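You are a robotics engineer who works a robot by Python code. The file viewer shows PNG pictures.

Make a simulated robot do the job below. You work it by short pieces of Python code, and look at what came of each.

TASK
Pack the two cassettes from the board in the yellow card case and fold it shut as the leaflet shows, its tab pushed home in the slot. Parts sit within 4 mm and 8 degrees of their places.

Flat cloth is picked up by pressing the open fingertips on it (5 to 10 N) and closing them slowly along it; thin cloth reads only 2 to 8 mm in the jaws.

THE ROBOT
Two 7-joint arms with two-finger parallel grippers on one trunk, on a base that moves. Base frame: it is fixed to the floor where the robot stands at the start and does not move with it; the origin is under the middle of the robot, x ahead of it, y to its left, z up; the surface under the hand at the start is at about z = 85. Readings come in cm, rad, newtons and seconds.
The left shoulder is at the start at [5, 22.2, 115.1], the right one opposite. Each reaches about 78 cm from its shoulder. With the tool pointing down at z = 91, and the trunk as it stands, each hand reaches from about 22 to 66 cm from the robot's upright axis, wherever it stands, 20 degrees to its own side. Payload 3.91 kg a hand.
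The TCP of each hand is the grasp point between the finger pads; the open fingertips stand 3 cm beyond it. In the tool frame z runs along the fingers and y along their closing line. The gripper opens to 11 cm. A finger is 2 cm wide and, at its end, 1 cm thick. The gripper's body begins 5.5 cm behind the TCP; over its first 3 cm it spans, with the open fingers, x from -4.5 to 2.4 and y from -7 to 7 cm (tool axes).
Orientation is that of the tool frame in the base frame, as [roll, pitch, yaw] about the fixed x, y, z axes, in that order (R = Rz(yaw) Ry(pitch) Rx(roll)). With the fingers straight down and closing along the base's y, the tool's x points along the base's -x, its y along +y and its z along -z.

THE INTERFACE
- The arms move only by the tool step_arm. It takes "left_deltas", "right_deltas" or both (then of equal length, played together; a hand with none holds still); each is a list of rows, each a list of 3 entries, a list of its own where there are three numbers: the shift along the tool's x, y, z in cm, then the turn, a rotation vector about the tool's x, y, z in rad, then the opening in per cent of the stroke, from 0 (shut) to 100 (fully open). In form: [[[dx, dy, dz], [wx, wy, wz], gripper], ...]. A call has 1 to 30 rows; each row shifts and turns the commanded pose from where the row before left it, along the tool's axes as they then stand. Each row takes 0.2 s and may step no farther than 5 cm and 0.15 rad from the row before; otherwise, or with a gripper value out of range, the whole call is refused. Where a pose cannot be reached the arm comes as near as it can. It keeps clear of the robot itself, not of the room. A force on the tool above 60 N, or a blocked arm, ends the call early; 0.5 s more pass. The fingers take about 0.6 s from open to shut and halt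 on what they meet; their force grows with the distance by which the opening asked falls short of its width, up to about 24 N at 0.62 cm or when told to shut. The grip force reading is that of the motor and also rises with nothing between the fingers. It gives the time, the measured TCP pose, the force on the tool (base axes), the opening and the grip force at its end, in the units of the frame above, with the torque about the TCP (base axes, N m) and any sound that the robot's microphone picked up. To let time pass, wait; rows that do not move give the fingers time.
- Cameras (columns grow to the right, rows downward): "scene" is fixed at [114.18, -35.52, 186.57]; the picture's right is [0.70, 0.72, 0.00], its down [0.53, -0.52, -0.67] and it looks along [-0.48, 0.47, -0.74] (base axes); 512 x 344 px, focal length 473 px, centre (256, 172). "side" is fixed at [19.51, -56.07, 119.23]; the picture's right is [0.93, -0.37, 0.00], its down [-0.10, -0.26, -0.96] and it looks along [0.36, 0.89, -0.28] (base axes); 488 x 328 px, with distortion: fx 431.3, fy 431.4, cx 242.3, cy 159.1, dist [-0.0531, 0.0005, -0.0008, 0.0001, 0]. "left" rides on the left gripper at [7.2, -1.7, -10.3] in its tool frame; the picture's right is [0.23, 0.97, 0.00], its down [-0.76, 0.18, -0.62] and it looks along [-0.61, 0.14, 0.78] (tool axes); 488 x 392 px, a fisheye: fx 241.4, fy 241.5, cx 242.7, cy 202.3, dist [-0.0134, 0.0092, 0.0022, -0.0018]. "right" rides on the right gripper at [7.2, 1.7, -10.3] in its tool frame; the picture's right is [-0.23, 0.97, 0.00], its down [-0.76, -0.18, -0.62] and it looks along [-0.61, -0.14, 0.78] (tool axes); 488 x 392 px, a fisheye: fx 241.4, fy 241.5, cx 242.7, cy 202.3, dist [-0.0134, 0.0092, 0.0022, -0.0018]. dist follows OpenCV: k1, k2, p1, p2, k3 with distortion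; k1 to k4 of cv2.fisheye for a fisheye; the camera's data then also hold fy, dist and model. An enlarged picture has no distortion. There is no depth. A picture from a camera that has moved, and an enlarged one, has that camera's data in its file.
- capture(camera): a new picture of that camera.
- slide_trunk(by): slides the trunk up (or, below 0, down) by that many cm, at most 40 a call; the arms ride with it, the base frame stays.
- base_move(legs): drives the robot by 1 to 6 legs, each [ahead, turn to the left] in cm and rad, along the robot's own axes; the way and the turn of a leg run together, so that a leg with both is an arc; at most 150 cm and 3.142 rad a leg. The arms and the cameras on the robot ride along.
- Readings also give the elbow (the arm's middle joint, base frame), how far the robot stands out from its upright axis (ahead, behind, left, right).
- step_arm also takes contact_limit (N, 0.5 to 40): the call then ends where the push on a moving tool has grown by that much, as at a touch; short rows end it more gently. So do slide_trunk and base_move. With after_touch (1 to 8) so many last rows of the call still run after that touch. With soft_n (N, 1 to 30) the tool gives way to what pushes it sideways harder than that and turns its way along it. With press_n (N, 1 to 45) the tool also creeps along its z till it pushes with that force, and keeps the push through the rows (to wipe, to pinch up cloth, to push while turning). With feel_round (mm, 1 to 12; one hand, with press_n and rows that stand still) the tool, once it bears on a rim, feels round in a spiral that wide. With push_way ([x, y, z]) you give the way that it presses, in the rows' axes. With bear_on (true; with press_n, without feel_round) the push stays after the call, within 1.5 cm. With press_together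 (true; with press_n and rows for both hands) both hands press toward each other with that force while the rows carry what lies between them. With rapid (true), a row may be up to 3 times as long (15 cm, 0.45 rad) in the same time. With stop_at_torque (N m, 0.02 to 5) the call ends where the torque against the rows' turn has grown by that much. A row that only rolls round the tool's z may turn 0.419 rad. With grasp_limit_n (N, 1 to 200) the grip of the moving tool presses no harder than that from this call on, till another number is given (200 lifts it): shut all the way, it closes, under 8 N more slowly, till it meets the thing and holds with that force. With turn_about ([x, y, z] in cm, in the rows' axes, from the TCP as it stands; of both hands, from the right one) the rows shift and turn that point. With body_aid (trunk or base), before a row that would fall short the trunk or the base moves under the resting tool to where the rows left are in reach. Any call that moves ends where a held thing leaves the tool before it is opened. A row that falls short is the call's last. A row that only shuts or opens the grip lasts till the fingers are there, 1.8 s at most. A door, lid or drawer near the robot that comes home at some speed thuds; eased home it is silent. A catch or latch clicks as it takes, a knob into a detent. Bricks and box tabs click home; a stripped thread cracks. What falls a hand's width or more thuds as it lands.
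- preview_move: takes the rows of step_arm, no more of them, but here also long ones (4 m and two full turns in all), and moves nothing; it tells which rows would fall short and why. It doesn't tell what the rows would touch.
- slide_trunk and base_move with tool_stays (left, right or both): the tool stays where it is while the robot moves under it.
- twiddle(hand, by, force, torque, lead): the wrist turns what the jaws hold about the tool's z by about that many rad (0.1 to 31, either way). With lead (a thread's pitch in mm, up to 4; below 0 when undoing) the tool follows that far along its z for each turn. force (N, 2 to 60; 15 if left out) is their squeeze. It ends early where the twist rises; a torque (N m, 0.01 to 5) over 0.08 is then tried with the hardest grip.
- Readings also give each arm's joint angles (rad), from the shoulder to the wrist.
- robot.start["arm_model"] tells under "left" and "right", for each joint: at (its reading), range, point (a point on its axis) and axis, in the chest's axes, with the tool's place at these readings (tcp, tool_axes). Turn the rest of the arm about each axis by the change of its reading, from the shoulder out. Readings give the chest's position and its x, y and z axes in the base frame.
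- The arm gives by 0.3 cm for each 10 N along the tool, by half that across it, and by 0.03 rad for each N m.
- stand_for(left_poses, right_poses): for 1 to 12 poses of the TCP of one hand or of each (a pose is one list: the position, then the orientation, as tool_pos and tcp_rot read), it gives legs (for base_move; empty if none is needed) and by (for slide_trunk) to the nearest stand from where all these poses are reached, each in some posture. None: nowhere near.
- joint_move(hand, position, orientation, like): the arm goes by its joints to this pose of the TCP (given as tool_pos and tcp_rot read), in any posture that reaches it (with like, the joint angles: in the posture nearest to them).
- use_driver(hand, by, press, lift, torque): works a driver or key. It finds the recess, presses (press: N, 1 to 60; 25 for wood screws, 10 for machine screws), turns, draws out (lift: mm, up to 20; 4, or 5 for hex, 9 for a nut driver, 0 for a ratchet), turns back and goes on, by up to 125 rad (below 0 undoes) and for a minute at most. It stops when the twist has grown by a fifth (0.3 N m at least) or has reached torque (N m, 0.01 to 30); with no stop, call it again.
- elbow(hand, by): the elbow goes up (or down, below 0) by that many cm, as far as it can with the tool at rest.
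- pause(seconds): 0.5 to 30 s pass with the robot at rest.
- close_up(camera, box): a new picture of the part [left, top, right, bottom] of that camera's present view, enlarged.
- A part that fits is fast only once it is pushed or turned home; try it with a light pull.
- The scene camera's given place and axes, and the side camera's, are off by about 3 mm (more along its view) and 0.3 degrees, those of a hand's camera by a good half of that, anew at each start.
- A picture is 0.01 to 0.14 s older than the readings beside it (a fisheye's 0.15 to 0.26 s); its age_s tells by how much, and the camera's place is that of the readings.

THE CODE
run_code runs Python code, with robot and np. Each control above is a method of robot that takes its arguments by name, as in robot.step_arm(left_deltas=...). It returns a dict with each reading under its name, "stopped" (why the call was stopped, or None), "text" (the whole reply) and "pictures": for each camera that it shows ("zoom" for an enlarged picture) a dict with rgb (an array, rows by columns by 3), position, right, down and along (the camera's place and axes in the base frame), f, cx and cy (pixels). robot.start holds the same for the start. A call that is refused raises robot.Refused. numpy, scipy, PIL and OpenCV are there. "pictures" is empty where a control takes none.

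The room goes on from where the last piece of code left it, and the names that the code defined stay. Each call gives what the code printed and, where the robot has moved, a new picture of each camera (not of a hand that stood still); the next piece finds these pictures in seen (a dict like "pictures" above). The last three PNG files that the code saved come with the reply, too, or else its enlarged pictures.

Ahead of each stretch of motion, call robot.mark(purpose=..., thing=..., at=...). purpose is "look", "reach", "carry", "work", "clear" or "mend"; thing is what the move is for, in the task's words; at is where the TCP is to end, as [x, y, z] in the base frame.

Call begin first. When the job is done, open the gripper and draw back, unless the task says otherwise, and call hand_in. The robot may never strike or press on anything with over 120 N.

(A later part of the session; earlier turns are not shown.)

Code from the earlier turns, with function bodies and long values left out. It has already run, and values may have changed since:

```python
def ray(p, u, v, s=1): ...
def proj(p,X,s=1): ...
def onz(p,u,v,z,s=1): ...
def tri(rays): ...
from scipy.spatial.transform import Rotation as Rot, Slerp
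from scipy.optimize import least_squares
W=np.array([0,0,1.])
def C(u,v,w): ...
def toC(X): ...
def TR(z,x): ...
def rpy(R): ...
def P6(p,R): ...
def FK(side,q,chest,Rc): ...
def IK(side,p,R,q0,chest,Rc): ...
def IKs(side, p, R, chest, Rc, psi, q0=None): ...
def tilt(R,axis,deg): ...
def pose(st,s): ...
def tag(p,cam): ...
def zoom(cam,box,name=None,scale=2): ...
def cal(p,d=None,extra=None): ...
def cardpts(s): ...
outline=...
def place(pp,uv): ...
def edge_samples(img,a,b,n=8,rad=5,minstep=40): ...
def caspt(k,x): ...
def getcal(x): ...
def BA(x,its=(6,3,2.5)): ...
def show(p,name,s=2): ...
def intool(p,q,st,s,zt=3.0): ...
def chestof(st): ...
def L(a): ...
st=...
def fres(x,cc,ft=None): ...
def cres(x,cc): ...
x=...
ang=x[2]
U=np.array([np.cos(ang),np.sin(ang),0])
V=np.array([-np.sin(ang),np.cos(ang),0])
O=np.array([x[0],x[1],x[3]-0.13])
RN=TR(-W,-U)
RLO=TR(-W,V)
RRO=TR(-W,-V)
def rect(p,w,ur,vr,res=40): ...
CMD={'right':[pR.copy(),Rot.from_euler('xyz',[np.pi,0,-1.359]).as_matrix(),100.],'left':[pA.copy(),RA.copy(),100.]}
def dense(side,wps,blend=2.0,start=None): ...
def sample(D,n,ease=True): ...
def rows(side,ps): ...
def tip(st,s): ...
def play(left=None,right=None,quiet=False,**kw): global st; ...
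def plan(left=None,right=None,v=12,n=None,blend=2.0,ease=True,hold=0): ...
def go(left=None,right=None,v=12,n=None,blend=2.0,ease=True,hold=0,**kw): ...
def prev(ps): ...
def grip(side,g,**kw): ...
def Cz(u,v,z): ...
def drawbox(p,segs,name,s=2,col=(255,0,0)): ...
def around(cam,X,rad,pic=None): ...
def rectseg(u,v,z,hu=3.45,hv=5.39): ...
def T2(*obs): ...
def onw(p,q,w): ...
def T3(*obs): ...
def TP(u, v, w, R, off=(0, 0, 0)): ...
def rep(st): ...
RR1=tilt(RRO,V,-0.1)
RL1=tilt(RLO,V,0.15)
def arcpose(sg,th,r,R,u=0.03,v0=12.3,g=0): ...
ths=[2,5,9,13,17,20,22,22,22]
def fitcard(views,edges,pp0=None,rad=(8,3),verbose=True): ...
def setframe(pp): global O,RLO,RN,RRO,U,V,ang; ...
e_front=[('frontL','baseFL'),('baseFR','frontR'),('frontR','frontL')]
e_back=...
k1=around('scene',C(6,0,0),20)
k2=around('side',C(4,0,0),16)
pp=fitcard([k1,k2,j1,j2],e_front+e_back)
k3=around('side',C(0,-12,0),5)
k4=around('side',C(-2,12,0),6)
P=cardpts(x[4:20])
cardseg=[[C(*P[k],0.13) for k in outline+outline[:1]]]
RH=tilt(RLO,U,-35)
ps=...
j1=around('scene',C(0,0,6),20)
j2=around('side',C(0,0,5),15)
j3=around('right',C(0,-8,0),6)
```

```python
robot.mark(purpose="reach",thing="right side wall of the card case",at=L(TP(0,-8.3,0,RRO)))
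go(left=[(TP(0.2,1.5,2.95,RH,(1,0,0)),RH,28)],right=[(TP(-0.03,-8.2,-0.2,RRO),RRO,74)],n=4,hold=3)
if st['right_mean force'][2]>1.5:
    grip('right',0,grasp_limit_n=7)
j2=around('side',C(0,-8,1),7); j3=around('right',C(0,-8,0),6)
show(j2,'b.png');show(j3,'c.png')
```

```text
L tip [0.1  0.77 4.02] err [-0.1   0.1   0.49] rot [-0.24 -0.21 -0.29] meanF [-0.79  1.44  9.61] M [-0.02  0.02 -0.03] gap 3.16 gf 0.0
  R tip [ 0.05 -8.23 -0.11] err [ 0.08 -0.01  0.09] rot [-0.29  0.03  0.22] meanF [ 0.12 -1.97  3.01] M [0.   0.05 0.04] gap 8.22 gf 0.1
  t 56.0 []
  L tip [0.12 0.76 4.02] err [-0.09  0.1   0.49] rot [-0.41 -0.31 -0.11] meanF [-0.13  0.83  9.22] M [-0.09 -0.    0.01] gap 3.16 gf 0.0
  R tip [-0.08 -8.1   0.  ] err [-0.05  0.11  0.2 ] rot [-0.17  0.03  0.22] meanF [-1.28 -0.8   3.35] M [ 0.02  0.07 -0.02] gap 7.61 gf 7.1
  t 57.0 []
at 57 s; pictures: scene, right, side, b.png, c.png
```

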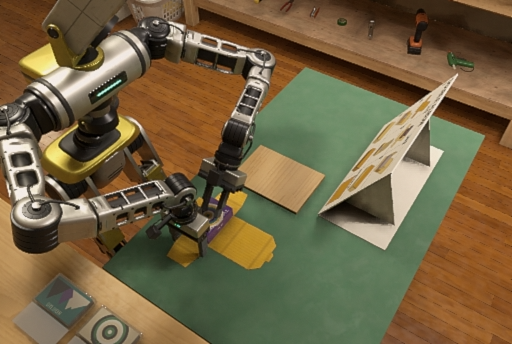

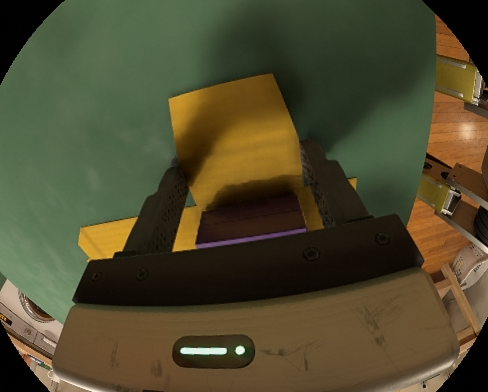

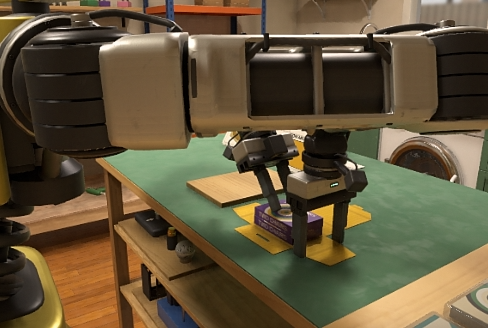

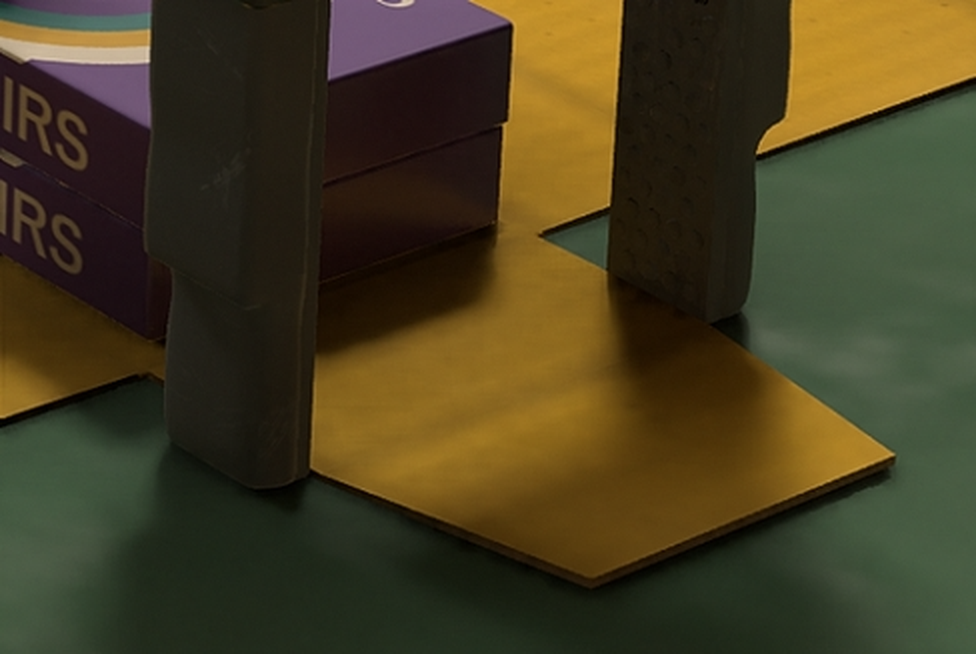

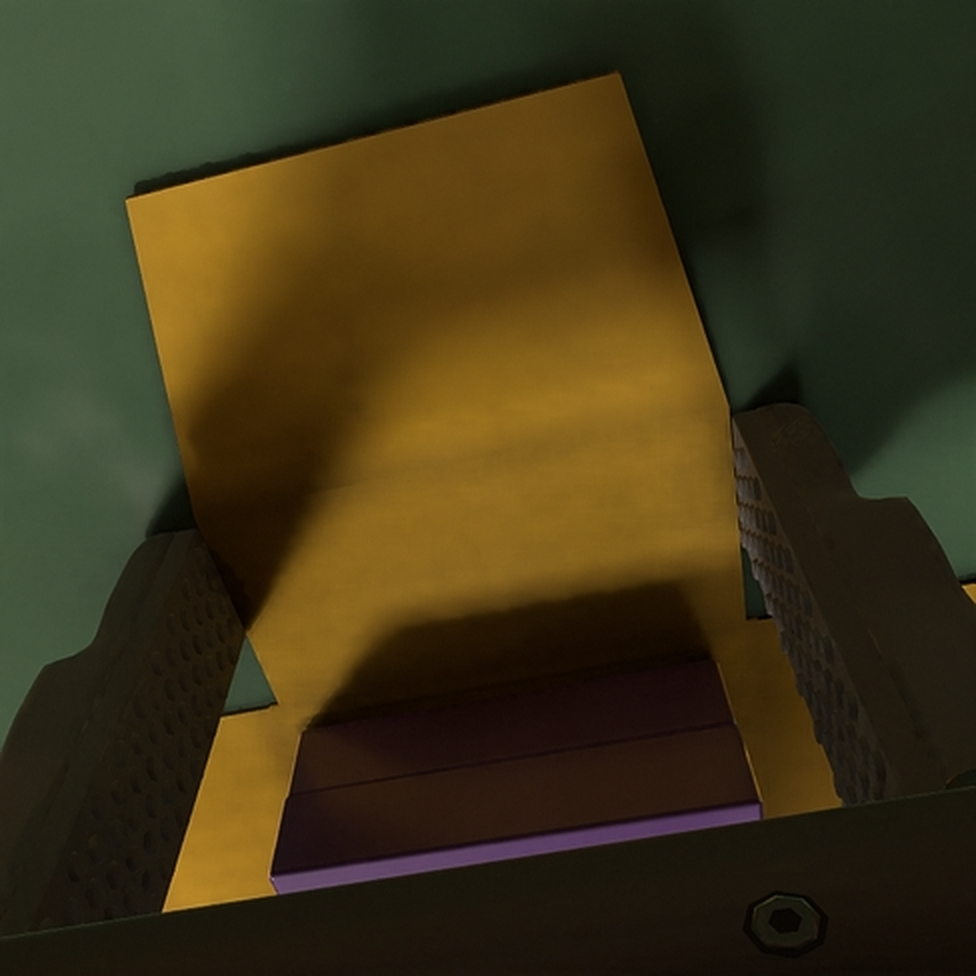

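```python
def about(pose0,axis,pt,deg):
    Q=Rot.from_rotvec(np.array(axis)*np.radians(deg)).as_matrix()
    return [pt+Q@(pose0[0]-pt),Q@pose0[1],pose0[2]]
g0=[CMD['right'][0]+0.13*W,RRO,0]
hingeR=C(0,-5.7,0.07)
robot.mark(purpose="work",thing="right side wall of the card case",at=L(TP(0,-5,3.5,RRO)))
ps=dict(right=[about(g0,U,hingeR,-t) for t in (0,3,7,11,14,14,14)])
prev(ps); play(**ps)
j1=around('scene',C(0,-3,6),16); j2=around('side',C(0,-8,2),8); j3=around('right',C(0,-9,1),6)
show(j1,'a.png');show(j2,'b.png');show(j3,'c.png')
```

```text
preview: every row is in reach
  L tip [0.11 0.76 4.06] err [-0.09  0.1   0.53] rot [-0.41 -0.26 -0.14] meanF [-0.27  0.48  9.35] M [ 0.02 -0.01  0.01] gap 3.16 gf 0.1
  R tip [ 0.09 -8.14  0.7 ] err [0.12 0.02 0.16] rot [-0.04 -0.2  -0.07] meanF [ 0.11  0.15 -0.02] M [ 0.02  0.01 -0.01] gap 6.16 gf 0.0
  t 59.4 ['stopped in row 7 (right hand): the held thing left the tool; the commanded pose is now the measured one']
at 60 s; pictures: scene, right, side, a.png, b.png, c.png
```

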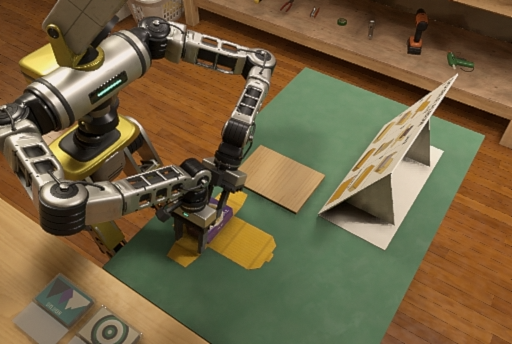

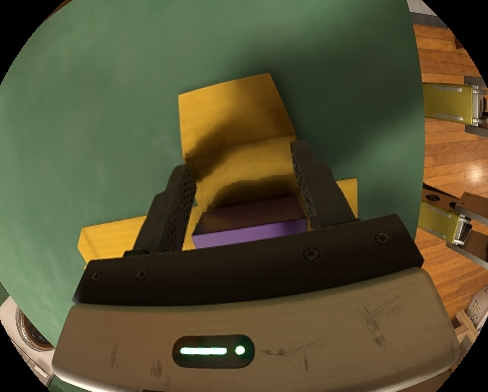

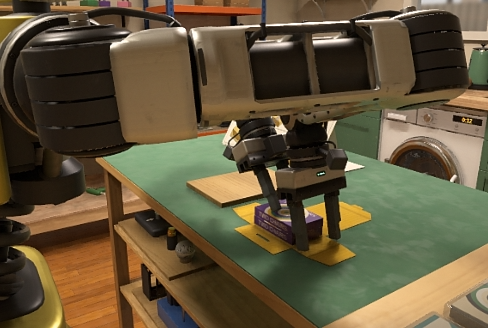

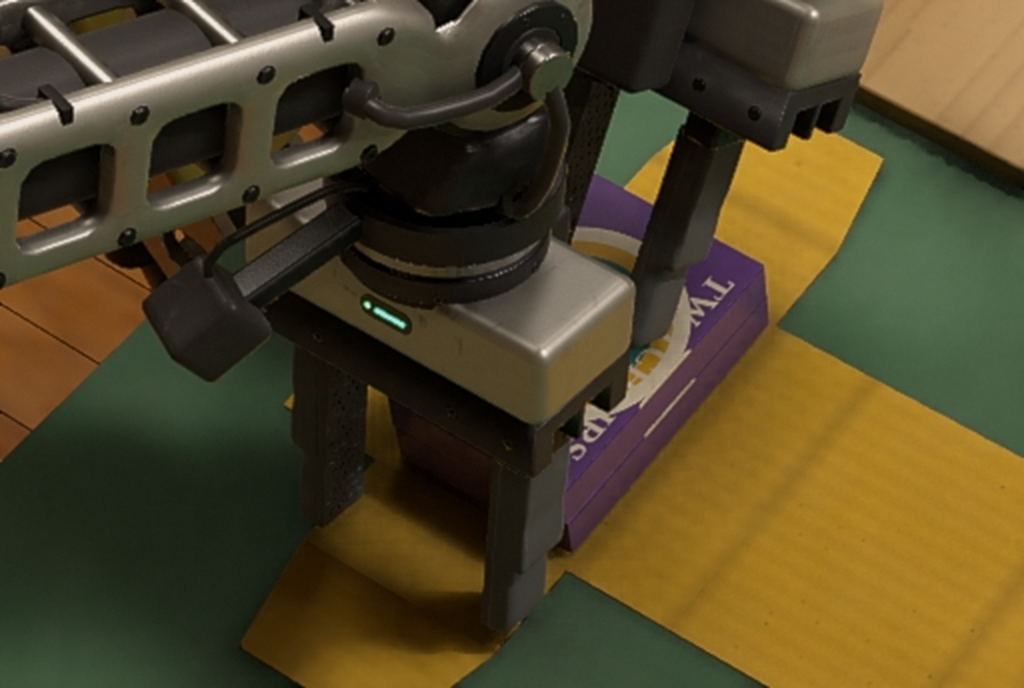

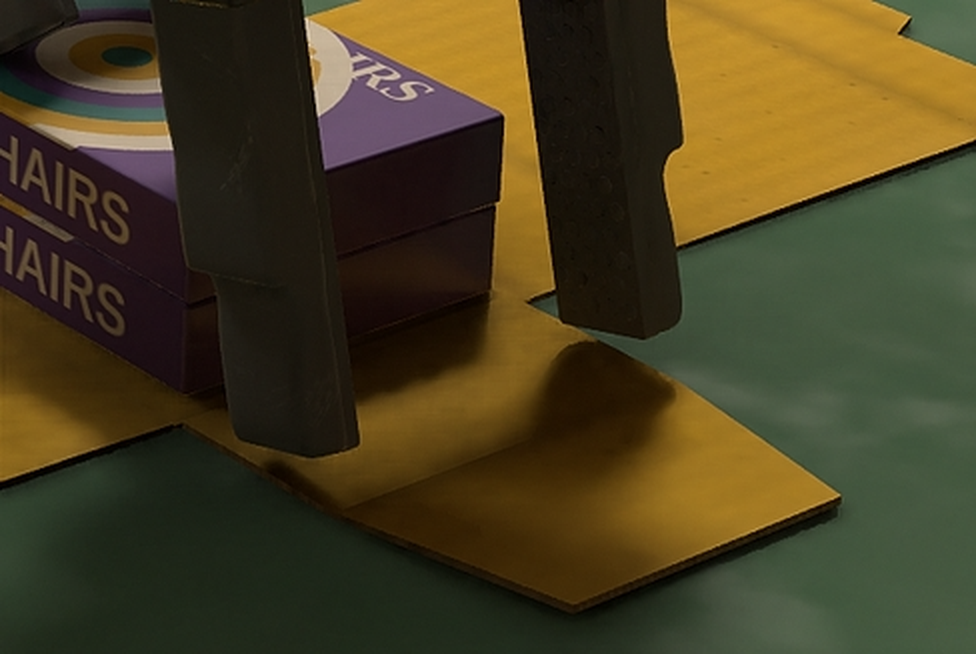

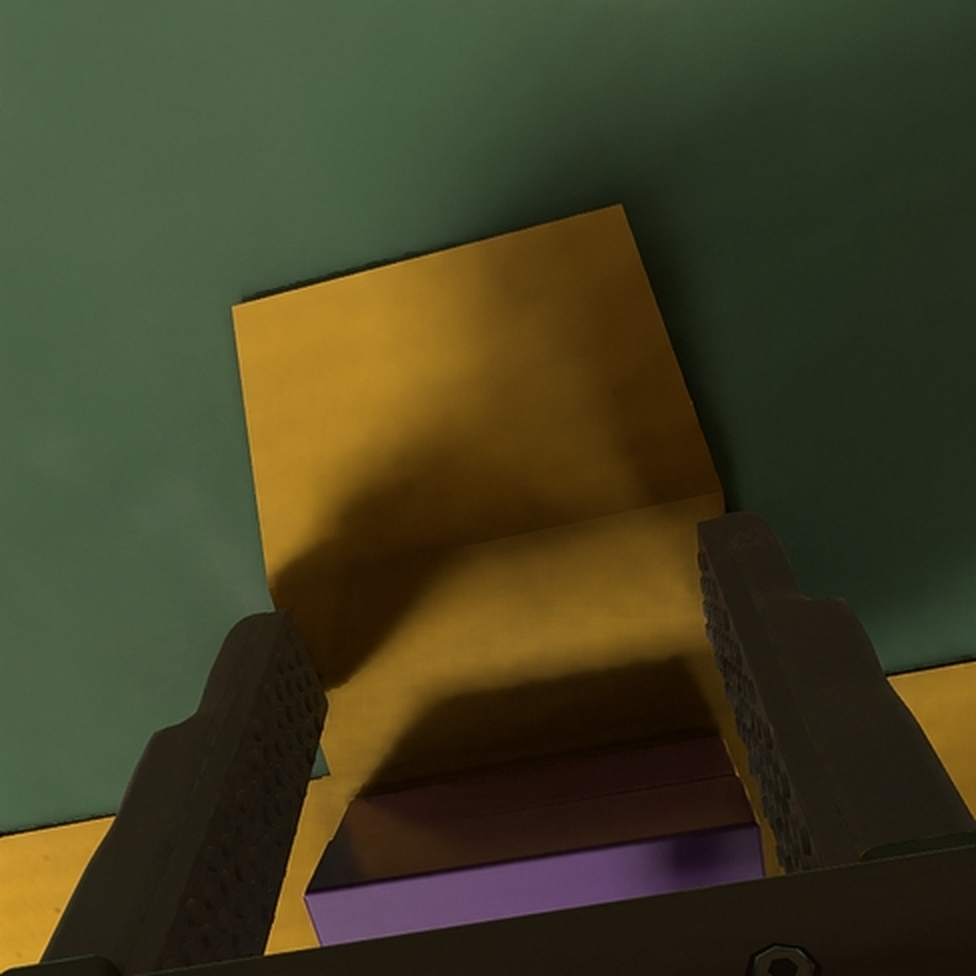

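```python
print('far finger corner at t=52',onw(k3,(625,130),1.75),'near',onw(k3,(432,203),1.75))
m1=zoom('right',[150,60,350,260],'a.png')
m2=around('side',C(0,-11,0),4.5); drawbox(m2,cardseg,'b.png')
m3=around('side',C(3,-8,1),3); show(m3,'c.png')
```

```text
far finger corner at t=52 [  1.51 -12.87   1.75] near [ -1.19 -12.85   1.75]
at 62 s; pictures: a.png, b.png, c.png
```

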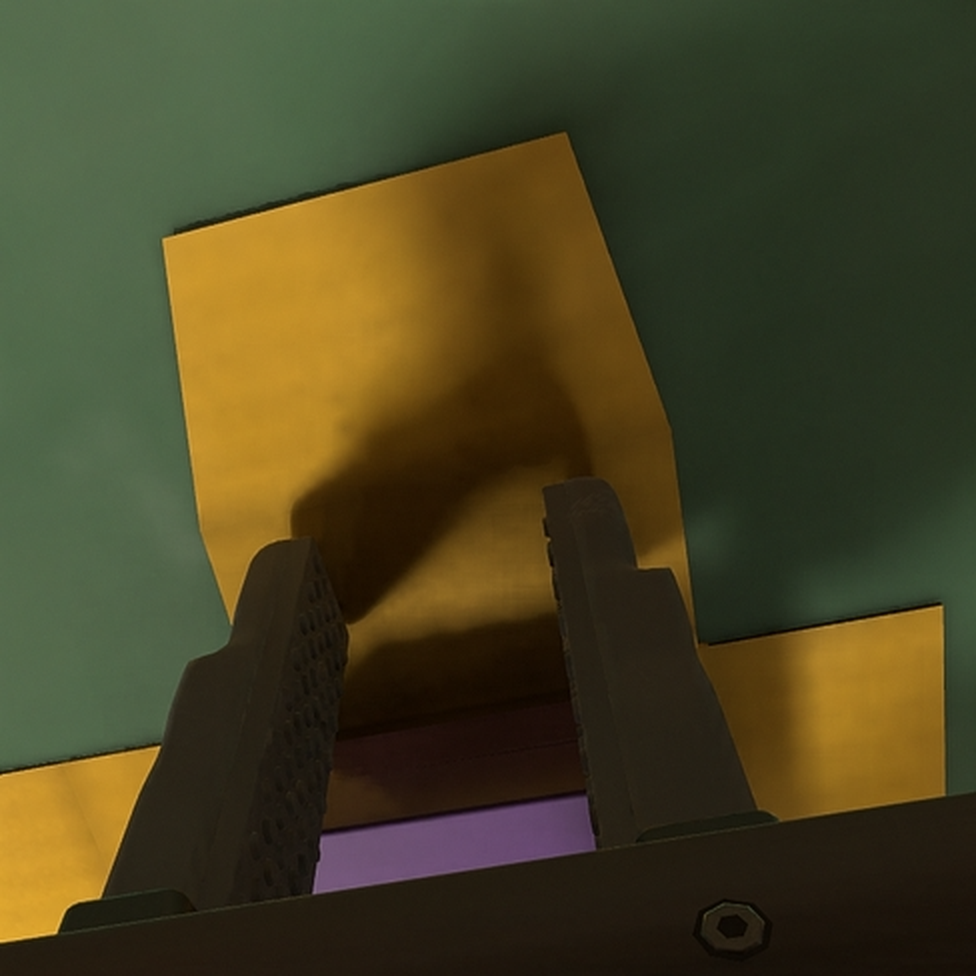

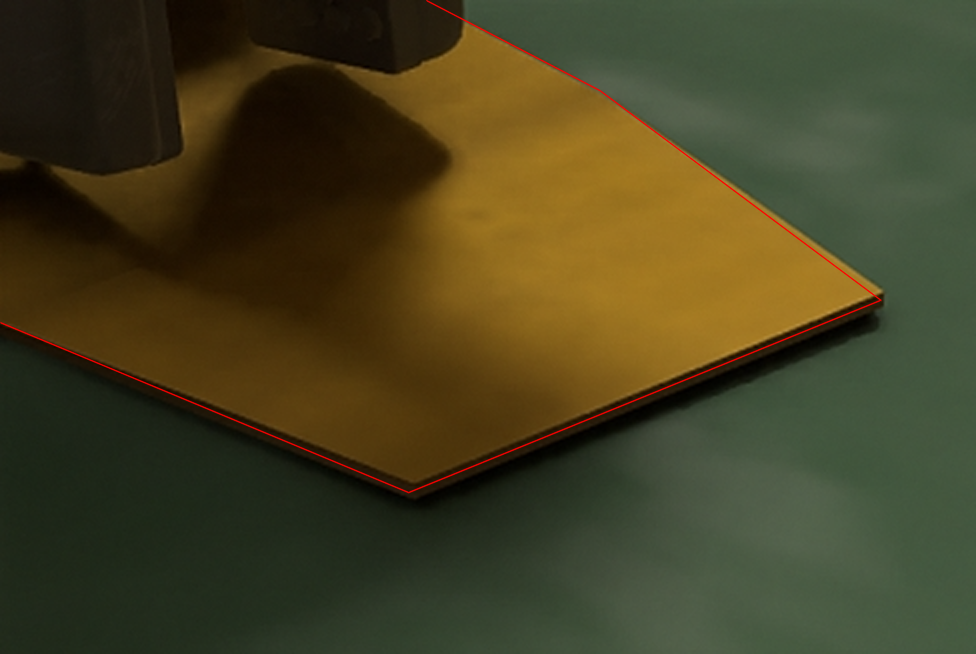

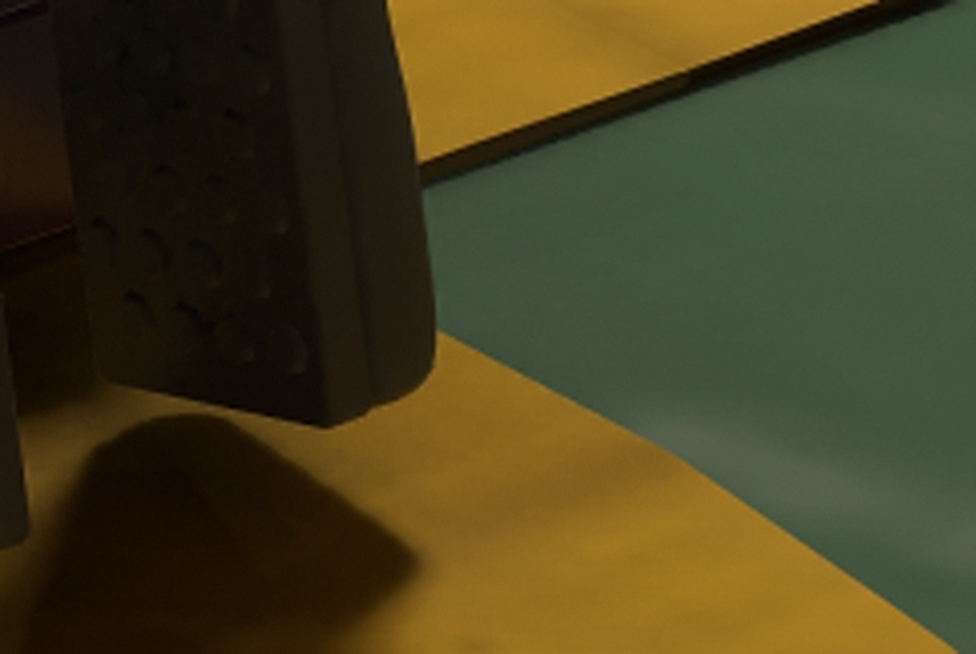

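```python
CMD['right'][2]=20
robot.mark(purpose="mend",thing="right side flap of the card case",at=L(TP(0,-14.8,0,RRO)))
go(right=[(TP(0,-10,1.5,RRO),tilt(RRO,U,-9),20),(TP(0,-14.9,1.3,RRO),RRO,20),(TP(0,-14.9,0.3,RRO),RRO,20)],v=6,blend=1,hold=1,grasp_limit_n=200)
go(right=[(TP(0,-14.75,-0.03,RRO),RRO,20)],n=2,hold=3)
m1=around('right',C(0,-13,0),4); show(m1,'a.png')
m2=around('side',C(0,-13,0.5),4); show(m2,'b.png')
```

```text
L tip [0.11 0.76 4.06] err [-0.09  0.09  0.53] rot [-0.35 -0.17 -0.09] F [-0.25  0.26  1.4 ] M [0.02 0.01 0.01] gap 3.17 gf 0.0
  R tip [ -0.12 -14.92   0.11] err [-0.12 -0.03 -0.19] rot [ 0.11 -0.03 -0.12] F [1.14 0.06 0.5 ] M [-0.01 -0.02  0.02] gap 2.23 gf 0.2
  t 64.2 []
  L tip [0.11 0.75 4.06] err [-0.09  0.09  0.53] rot [-0.47 -0.26 -0.14] meanF [-0.18 -0.28  1.05] M [ 0.02 -0.   -0.01] gap 3.18 gf 0.1
  R tip [ -0.19 -14.67  -0.07] err [-0.2   0.08 -0.04] rot [ 0.06 -0.15 -0.01] meanF [ 0.46 -0.96  3.26] M [-0.03  0.04  0.  ] gap 2.23 gf 0.1
  t 65.2 []
at 65 s; pictures: scene, right, side, a.png, b.png
```

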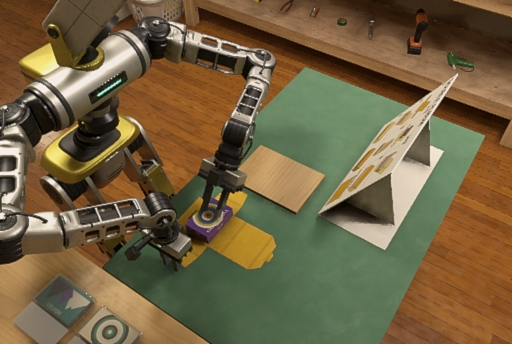

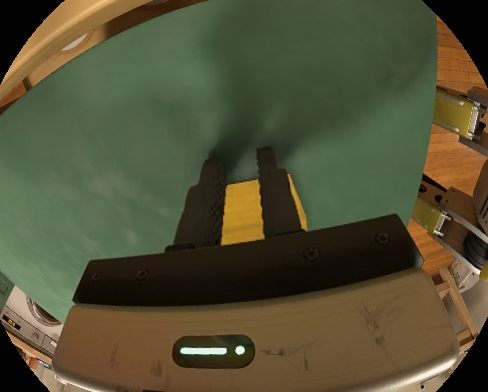

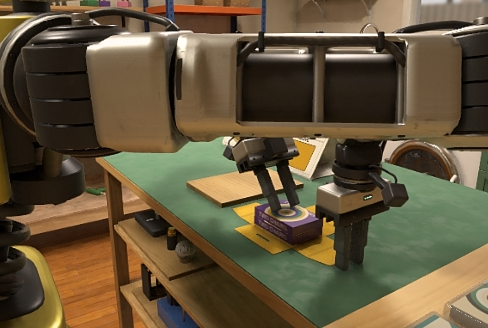

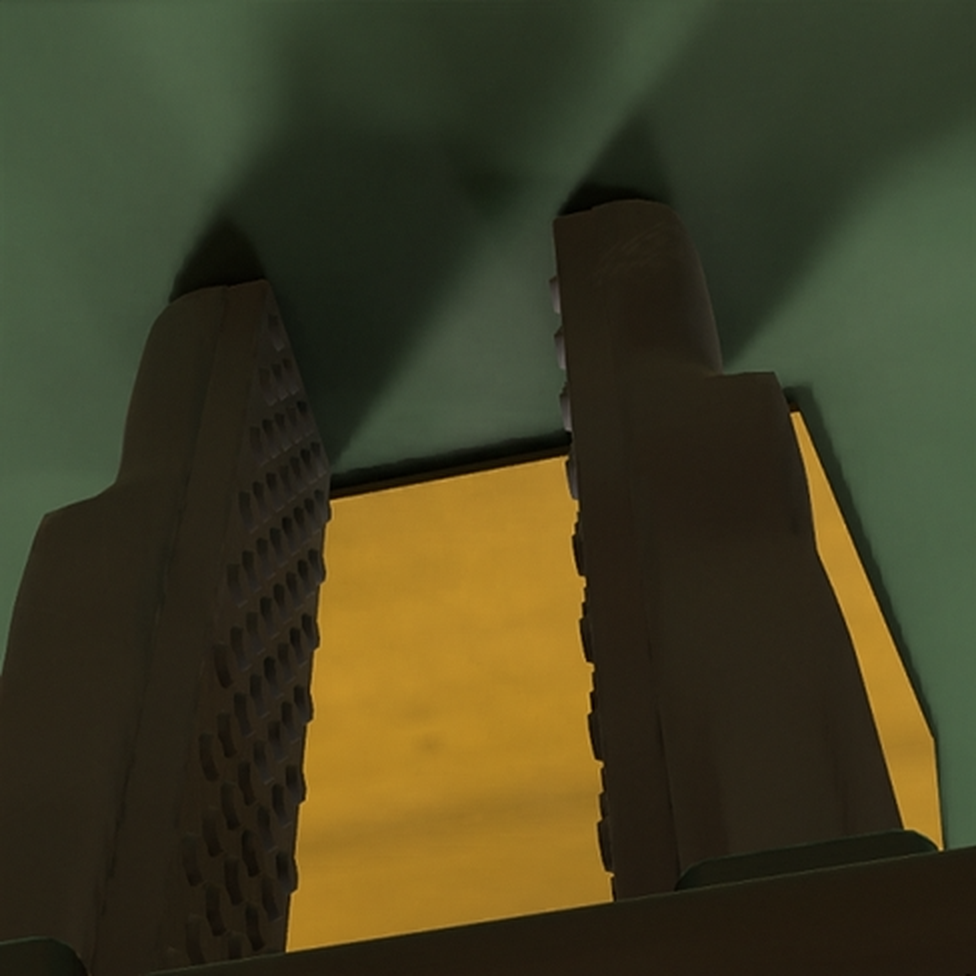

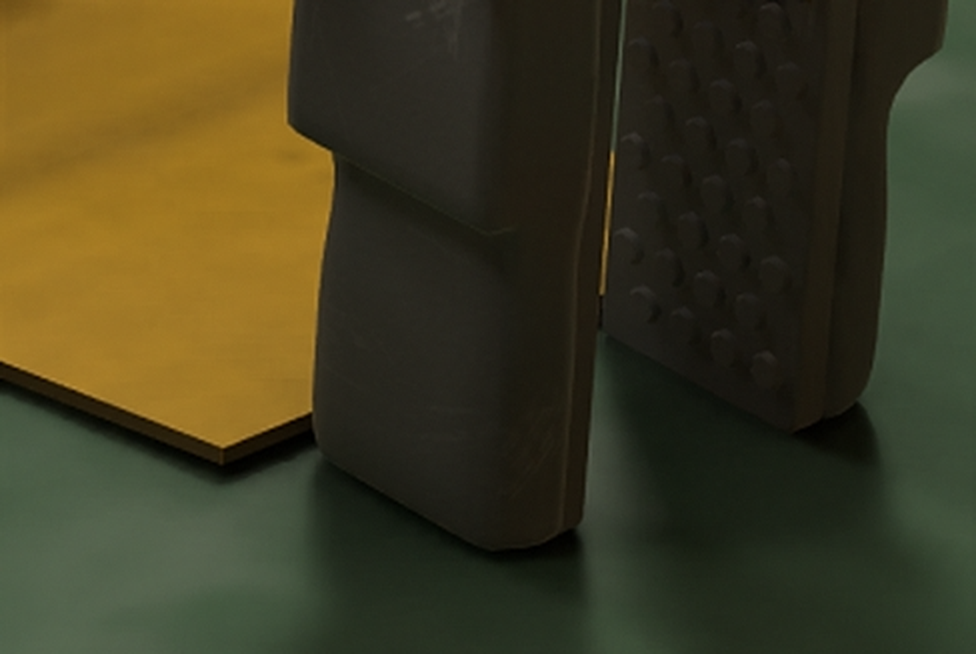

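```python
print('finger corner',onw(m1,(331,472),0.0),'flap edge',onw(m1,(340,496),0.22),onw(m1,(560,456),0.22))
CMD['left'][0]=pose(st,'left')[0]
robot.mark(purpose="work",thing="cassette stack (hold down)",at=L(CMD['left'][0]))
play(left=[list(CMD['left'])]*3,press_n=8,push_way=L(RH.T@-W),bear_on=True)
robot.mark(purpose="work",thing="right side flap of the card case",at=L(TP(0,-14.5,0,RRO)))
go(right=[(TP(0,-14.7,0.12,RRO),RRO,20),(TP(0,-14.47,0.12,RRO),RRO,20)],n=2,hold=3,blend=0.05)
m1=around('right',C(0,-13,0),4); show(m1,'a.png')
m2=around('side',C(0,-11,0.5),6); drawbox(m2,cardseg,'b.png')
```

```text
finger corner [  1.19 -13.65   0.  ] flap edge [  1.13 -13.53   0.22] [ -0.81 -13.52   0.22]
  L tip [0.1  0.75 4.03] err [-0.01  0.   -0.04] rot [-0.58 -0.31 -0.28] meanF [-0.05  0.99  5.16] M [-0.04  0.08  0.01] gap 3.18 gf 0.0
  R tip [ -0.19 -14.68  -0.07] err [-0.21  0.08 -0.04] rot [-0.11 -0.38  0.11] meanF [ 0.88 -1.27  2.92] M [-0.07  0.06  0.01] gap 2.2 gf 0.1
  t 66.0 []
  L tip [0.11 0.74 4.03] err [ 0.01 -0.01  0.  ] rot [-0.58 -0.31 -0.16] meanF [0.1  0.97 7.7 ] M [-0.03  0.07  0.01] gap 3.18 gf 0.1
  R tip [ -0.28 -14.45   0.15] err [-0.29  0.02  0.03] rot [-0.17 -0.21  0.05] meanF [-0.25 -3.11  0.77] M [-0.13  0.03 -0.02] gap 2.2 gf 0.0
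  t 67.1 []
at 67 s; pictures: scene, side, a.png, b.png
```

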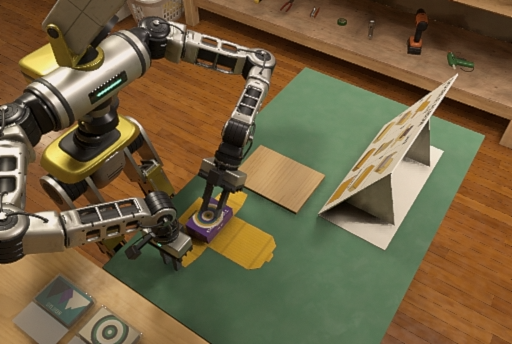

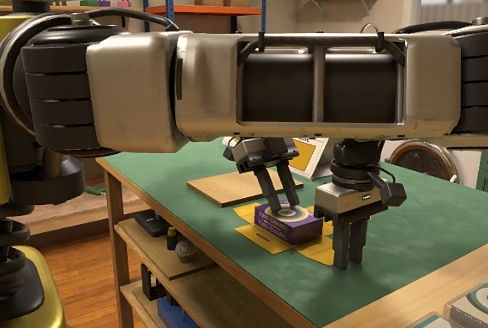

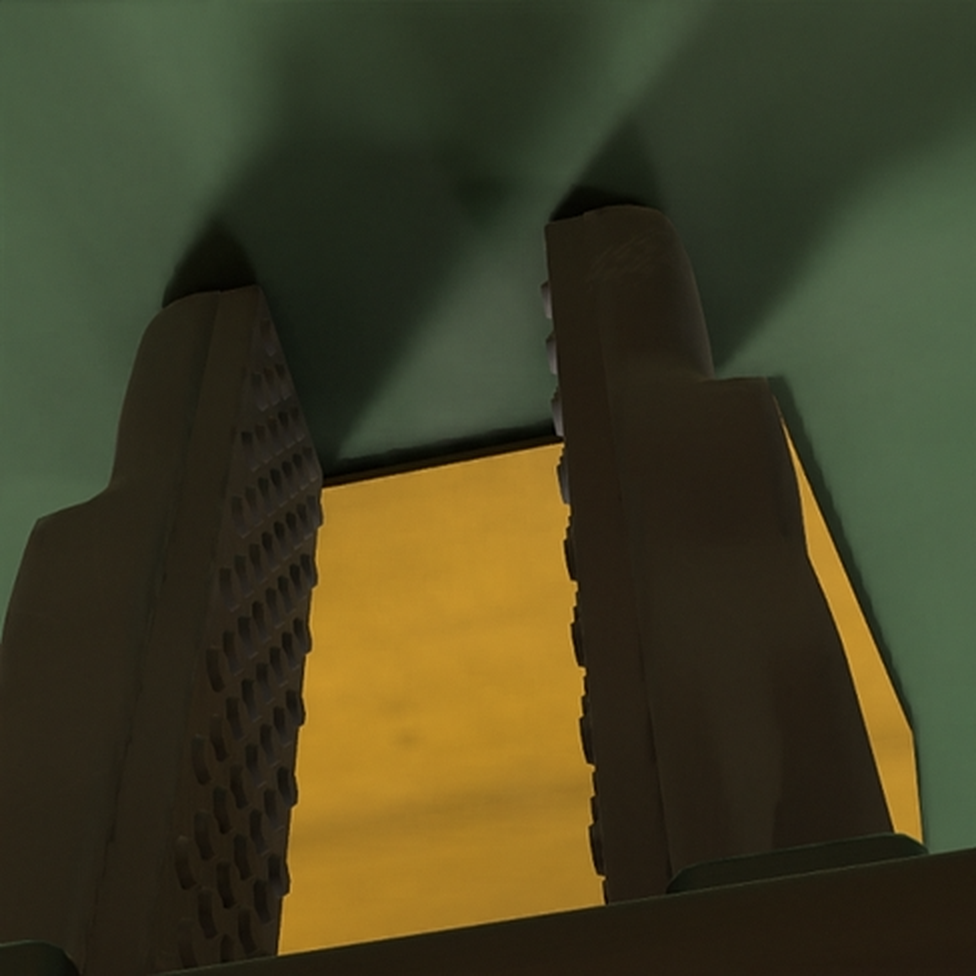

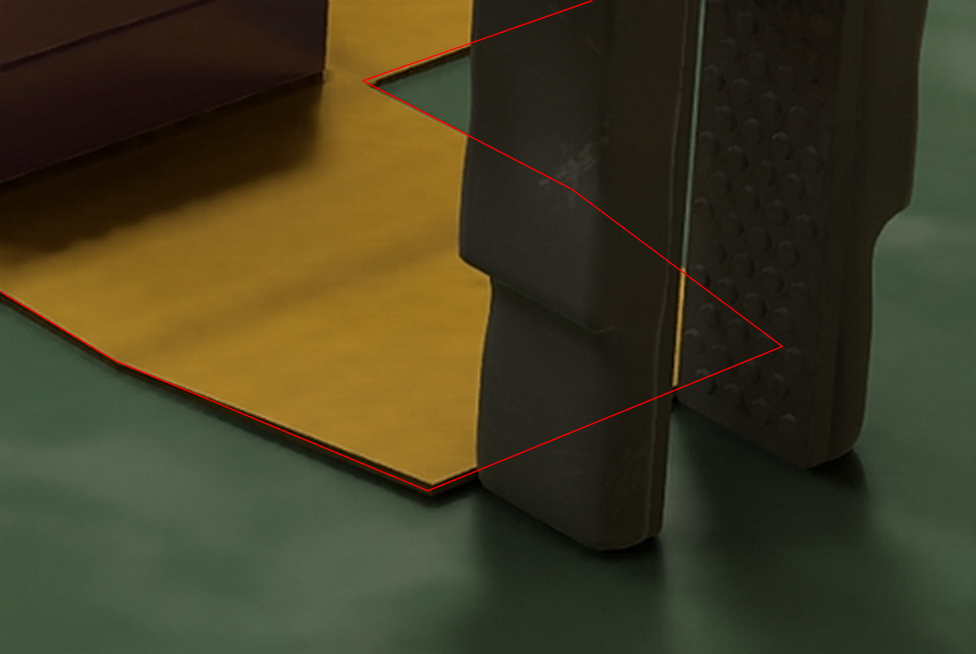

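```python
def edgearc(sg,phi,r,v0,w0,R,g,extra=0.03,u=0):
    t=np.radians(phi); return [TP(u,sg*(v0-extra-r*(1-np.cos(t))),w0+r*np.sin(t),R),R,g]
play(right=[edgearc(-1,f,4.2,14.47,0.12,RRO,20) for f in (3,9,16,23,29,32,32,32,32)])
m1=around('right',C(0,-12,1),5); show(m1,'a.png')
m2=around('side',C(0,-10,1.5),7); drawbox(m2,cardseg,'b.png')
```

```text
L tip [0.12 0.74 4.03] err [ 0.02 -0.01  0.  ] rot [-0.58 -0.31 -0.16] meanF [-0.63  0.77  7.7 ] M [-0.03  0.1  -0.04] gap 3.18 gf 0.0
  R tip [ -0.08 -13.69   2.37] err [-0.09  0.11  0.03] rot [-0.06 -0.15 -0.01] meanF [-0.62 -2.05  1.09] M [-0.04 -0.    0.02] gap 2.25 gf 0.3
  t 69.0 []
at 69 s; pictures: scene, right, side, a.png, b.png
```

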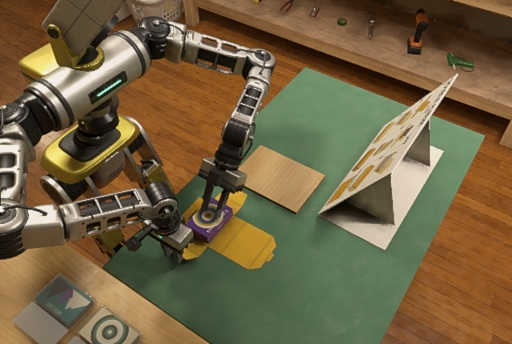

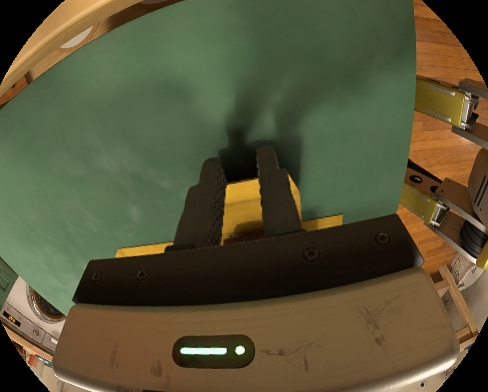

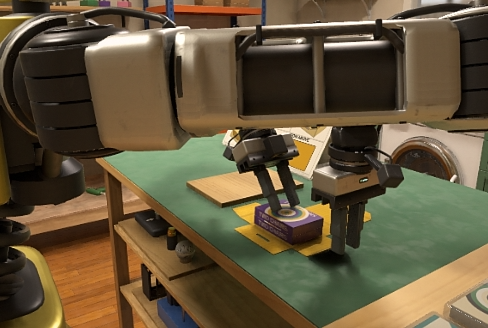

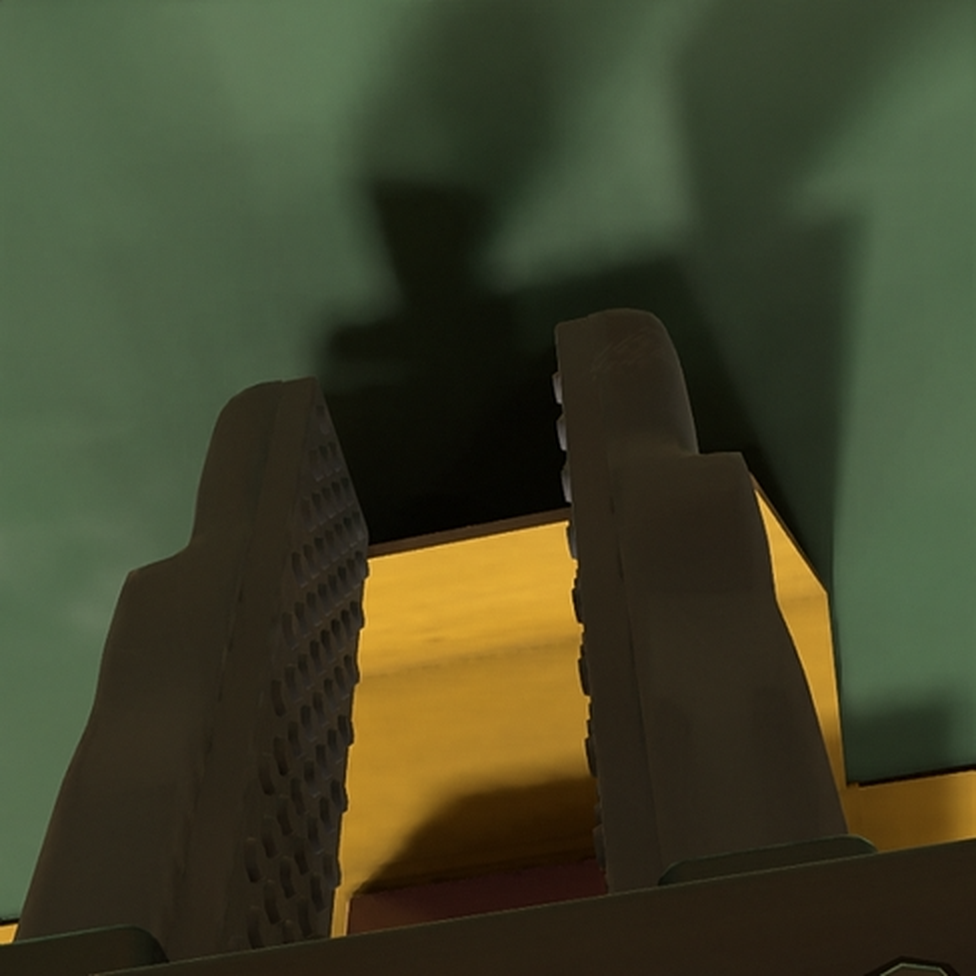

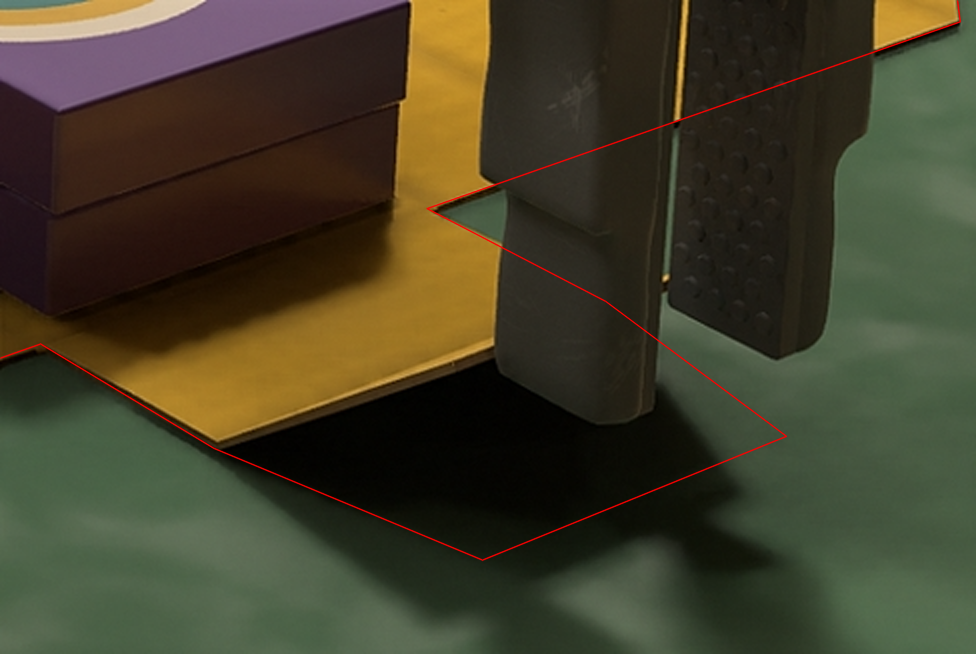

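```python
def sidearc(sg,a,r,tl,g=20,u=0,dv=0,dw=0):
    R=tilt(RLO if sg>0 else RRO,U,-sg*tl); t=np.radians(a)
    return [TP(u,sg*(5.68+r*np.cos(t))+dv,0.1+r*np.sin(t)+dw,R,(-1,0,0)),R,g]
robot.mark(purpose="work",thing="right side wall of the card case",at=L(sidearc(-1,112,6.5,25)[0]))
A=[20,25,31,38,45,52,59,65,70,73]
play(right=[sidearc(-1,a,np.interp(a,[17.7,50,73],[7.45,7.32,7.15]),np.interp(a,[35,73],[0,10])) for a in A]+[sidearc(-1,73,7.15,10)]*2)
m1=around('scene',C(0,-5,4),12); show(m1,'a.png')
m2=around('side',C(0,-7,4),8); show(m2,'b.png')
```

```text
L tip [0.14 0.71 4.03] err [ 0.03 -0.04  0.  ] rot [-0.64 -0.35 -0.13] meanF [-0.15  0.08  8.21] M [-0.05  0.1   0.01] gap 3.18 gf 0.0
  R tip [-0.16 -8.71  6.83] err [-0.15  0.04  0.07] rot [0.03 0.15 0.08] meanF [-0.13  0.03  0.21] M [-0.01  0.    0.  ] gap 2.25 gf 0.1
  t 71.5 []
at 72 s; pictures: scene, right, side, a.png, b.png
```

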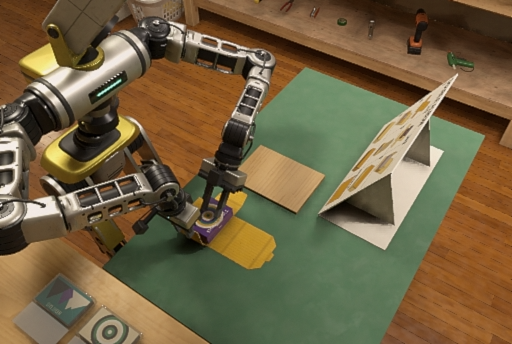

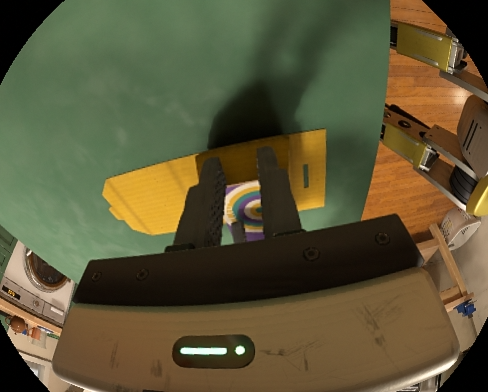

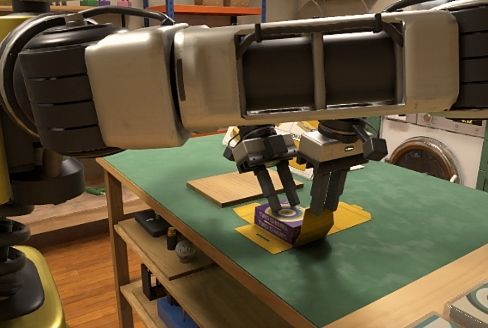

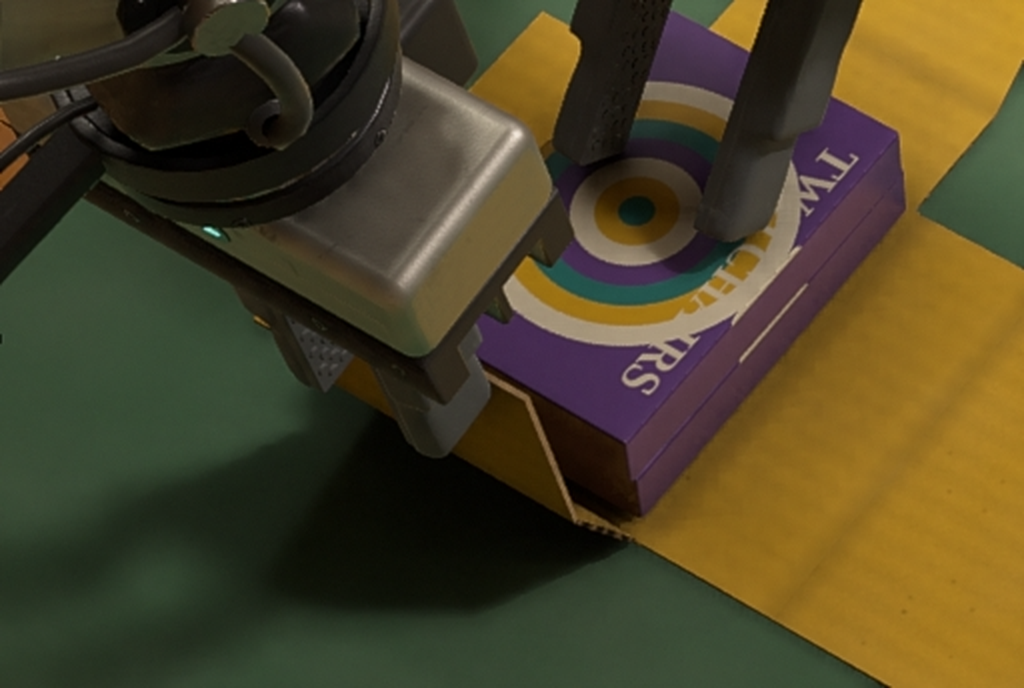

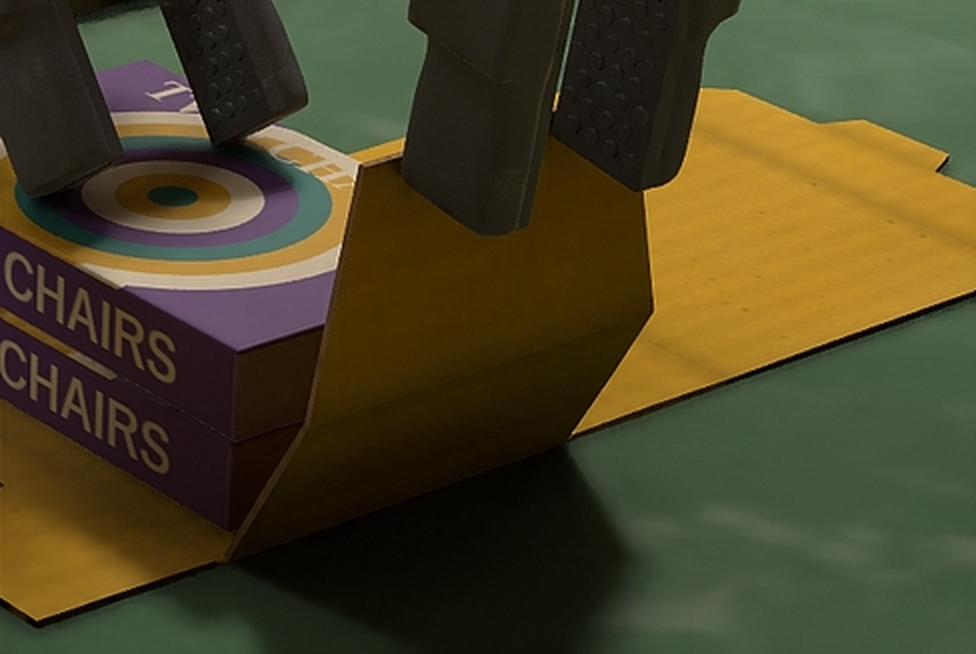

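```python
def onu(p,q,u):
    o,d=ray(cal(p),*q,2); t=(u-(o-O)@U)/(d@U); return toC(o+t*d)
def onv(p,q,v):
    o,d=ray(cal(p),*q,2); t=(v-(o-O)@V)/(d@V); return toC(o+t*d)
print(onu(m2,(228,559),-3.83),onu(m2,(305,425),-3.83),onu(m2,(361,166),-2.93))
print(onu(m1,(632,540),3.83),onu(m1,(577,520),3.83),onu(m1,(528,398),2.93))
A=[77,83,90,97,103,108,111,113]
play(right=[sidearc(-1,a,np.interp(a,[73,90,113],[7.15,6.9,6.75]),np.interp(a,[73,113],[10,25])) for a in A]+[sidearc(-1,113,6.75,25)]*2)
m1=around('scene',C(0,-3,4),12); show(m1,'a.png')
m2=around('side',C(0,-5,4),8); show(m2,'b.png')
```

```text
[-3.83 -5.88  0.16] [-3.83 -7.56  3.22] [-2.93 -7.61  7.39]
[ 3.83 -5.7   0.05] [ 3.83 -7.39  3.05] [ 2.93 -7.43  7.23]
  L tip [0.14 0.71 4.03] err [ 0.03 -0.04  0.  ] rot [-0.64 -0.35 -0.13] meanF [0.06 0.15 7.46] M [-0.08  0.07  0.03] gap 3.18 gf 0.0
  R tip [-0.09 -4.02  5.95] err [-0.09 -0.08  0.05] rot [ 0.21 -0.03  0.1 ] meanF [-0.68 -0.45  0.02] M [-0.02 -0.03  0.  ] gap 2.25 gf 0.0
  t 73.7 []
at 74 s; pictures: scene, right, side, a.png, b.png
```

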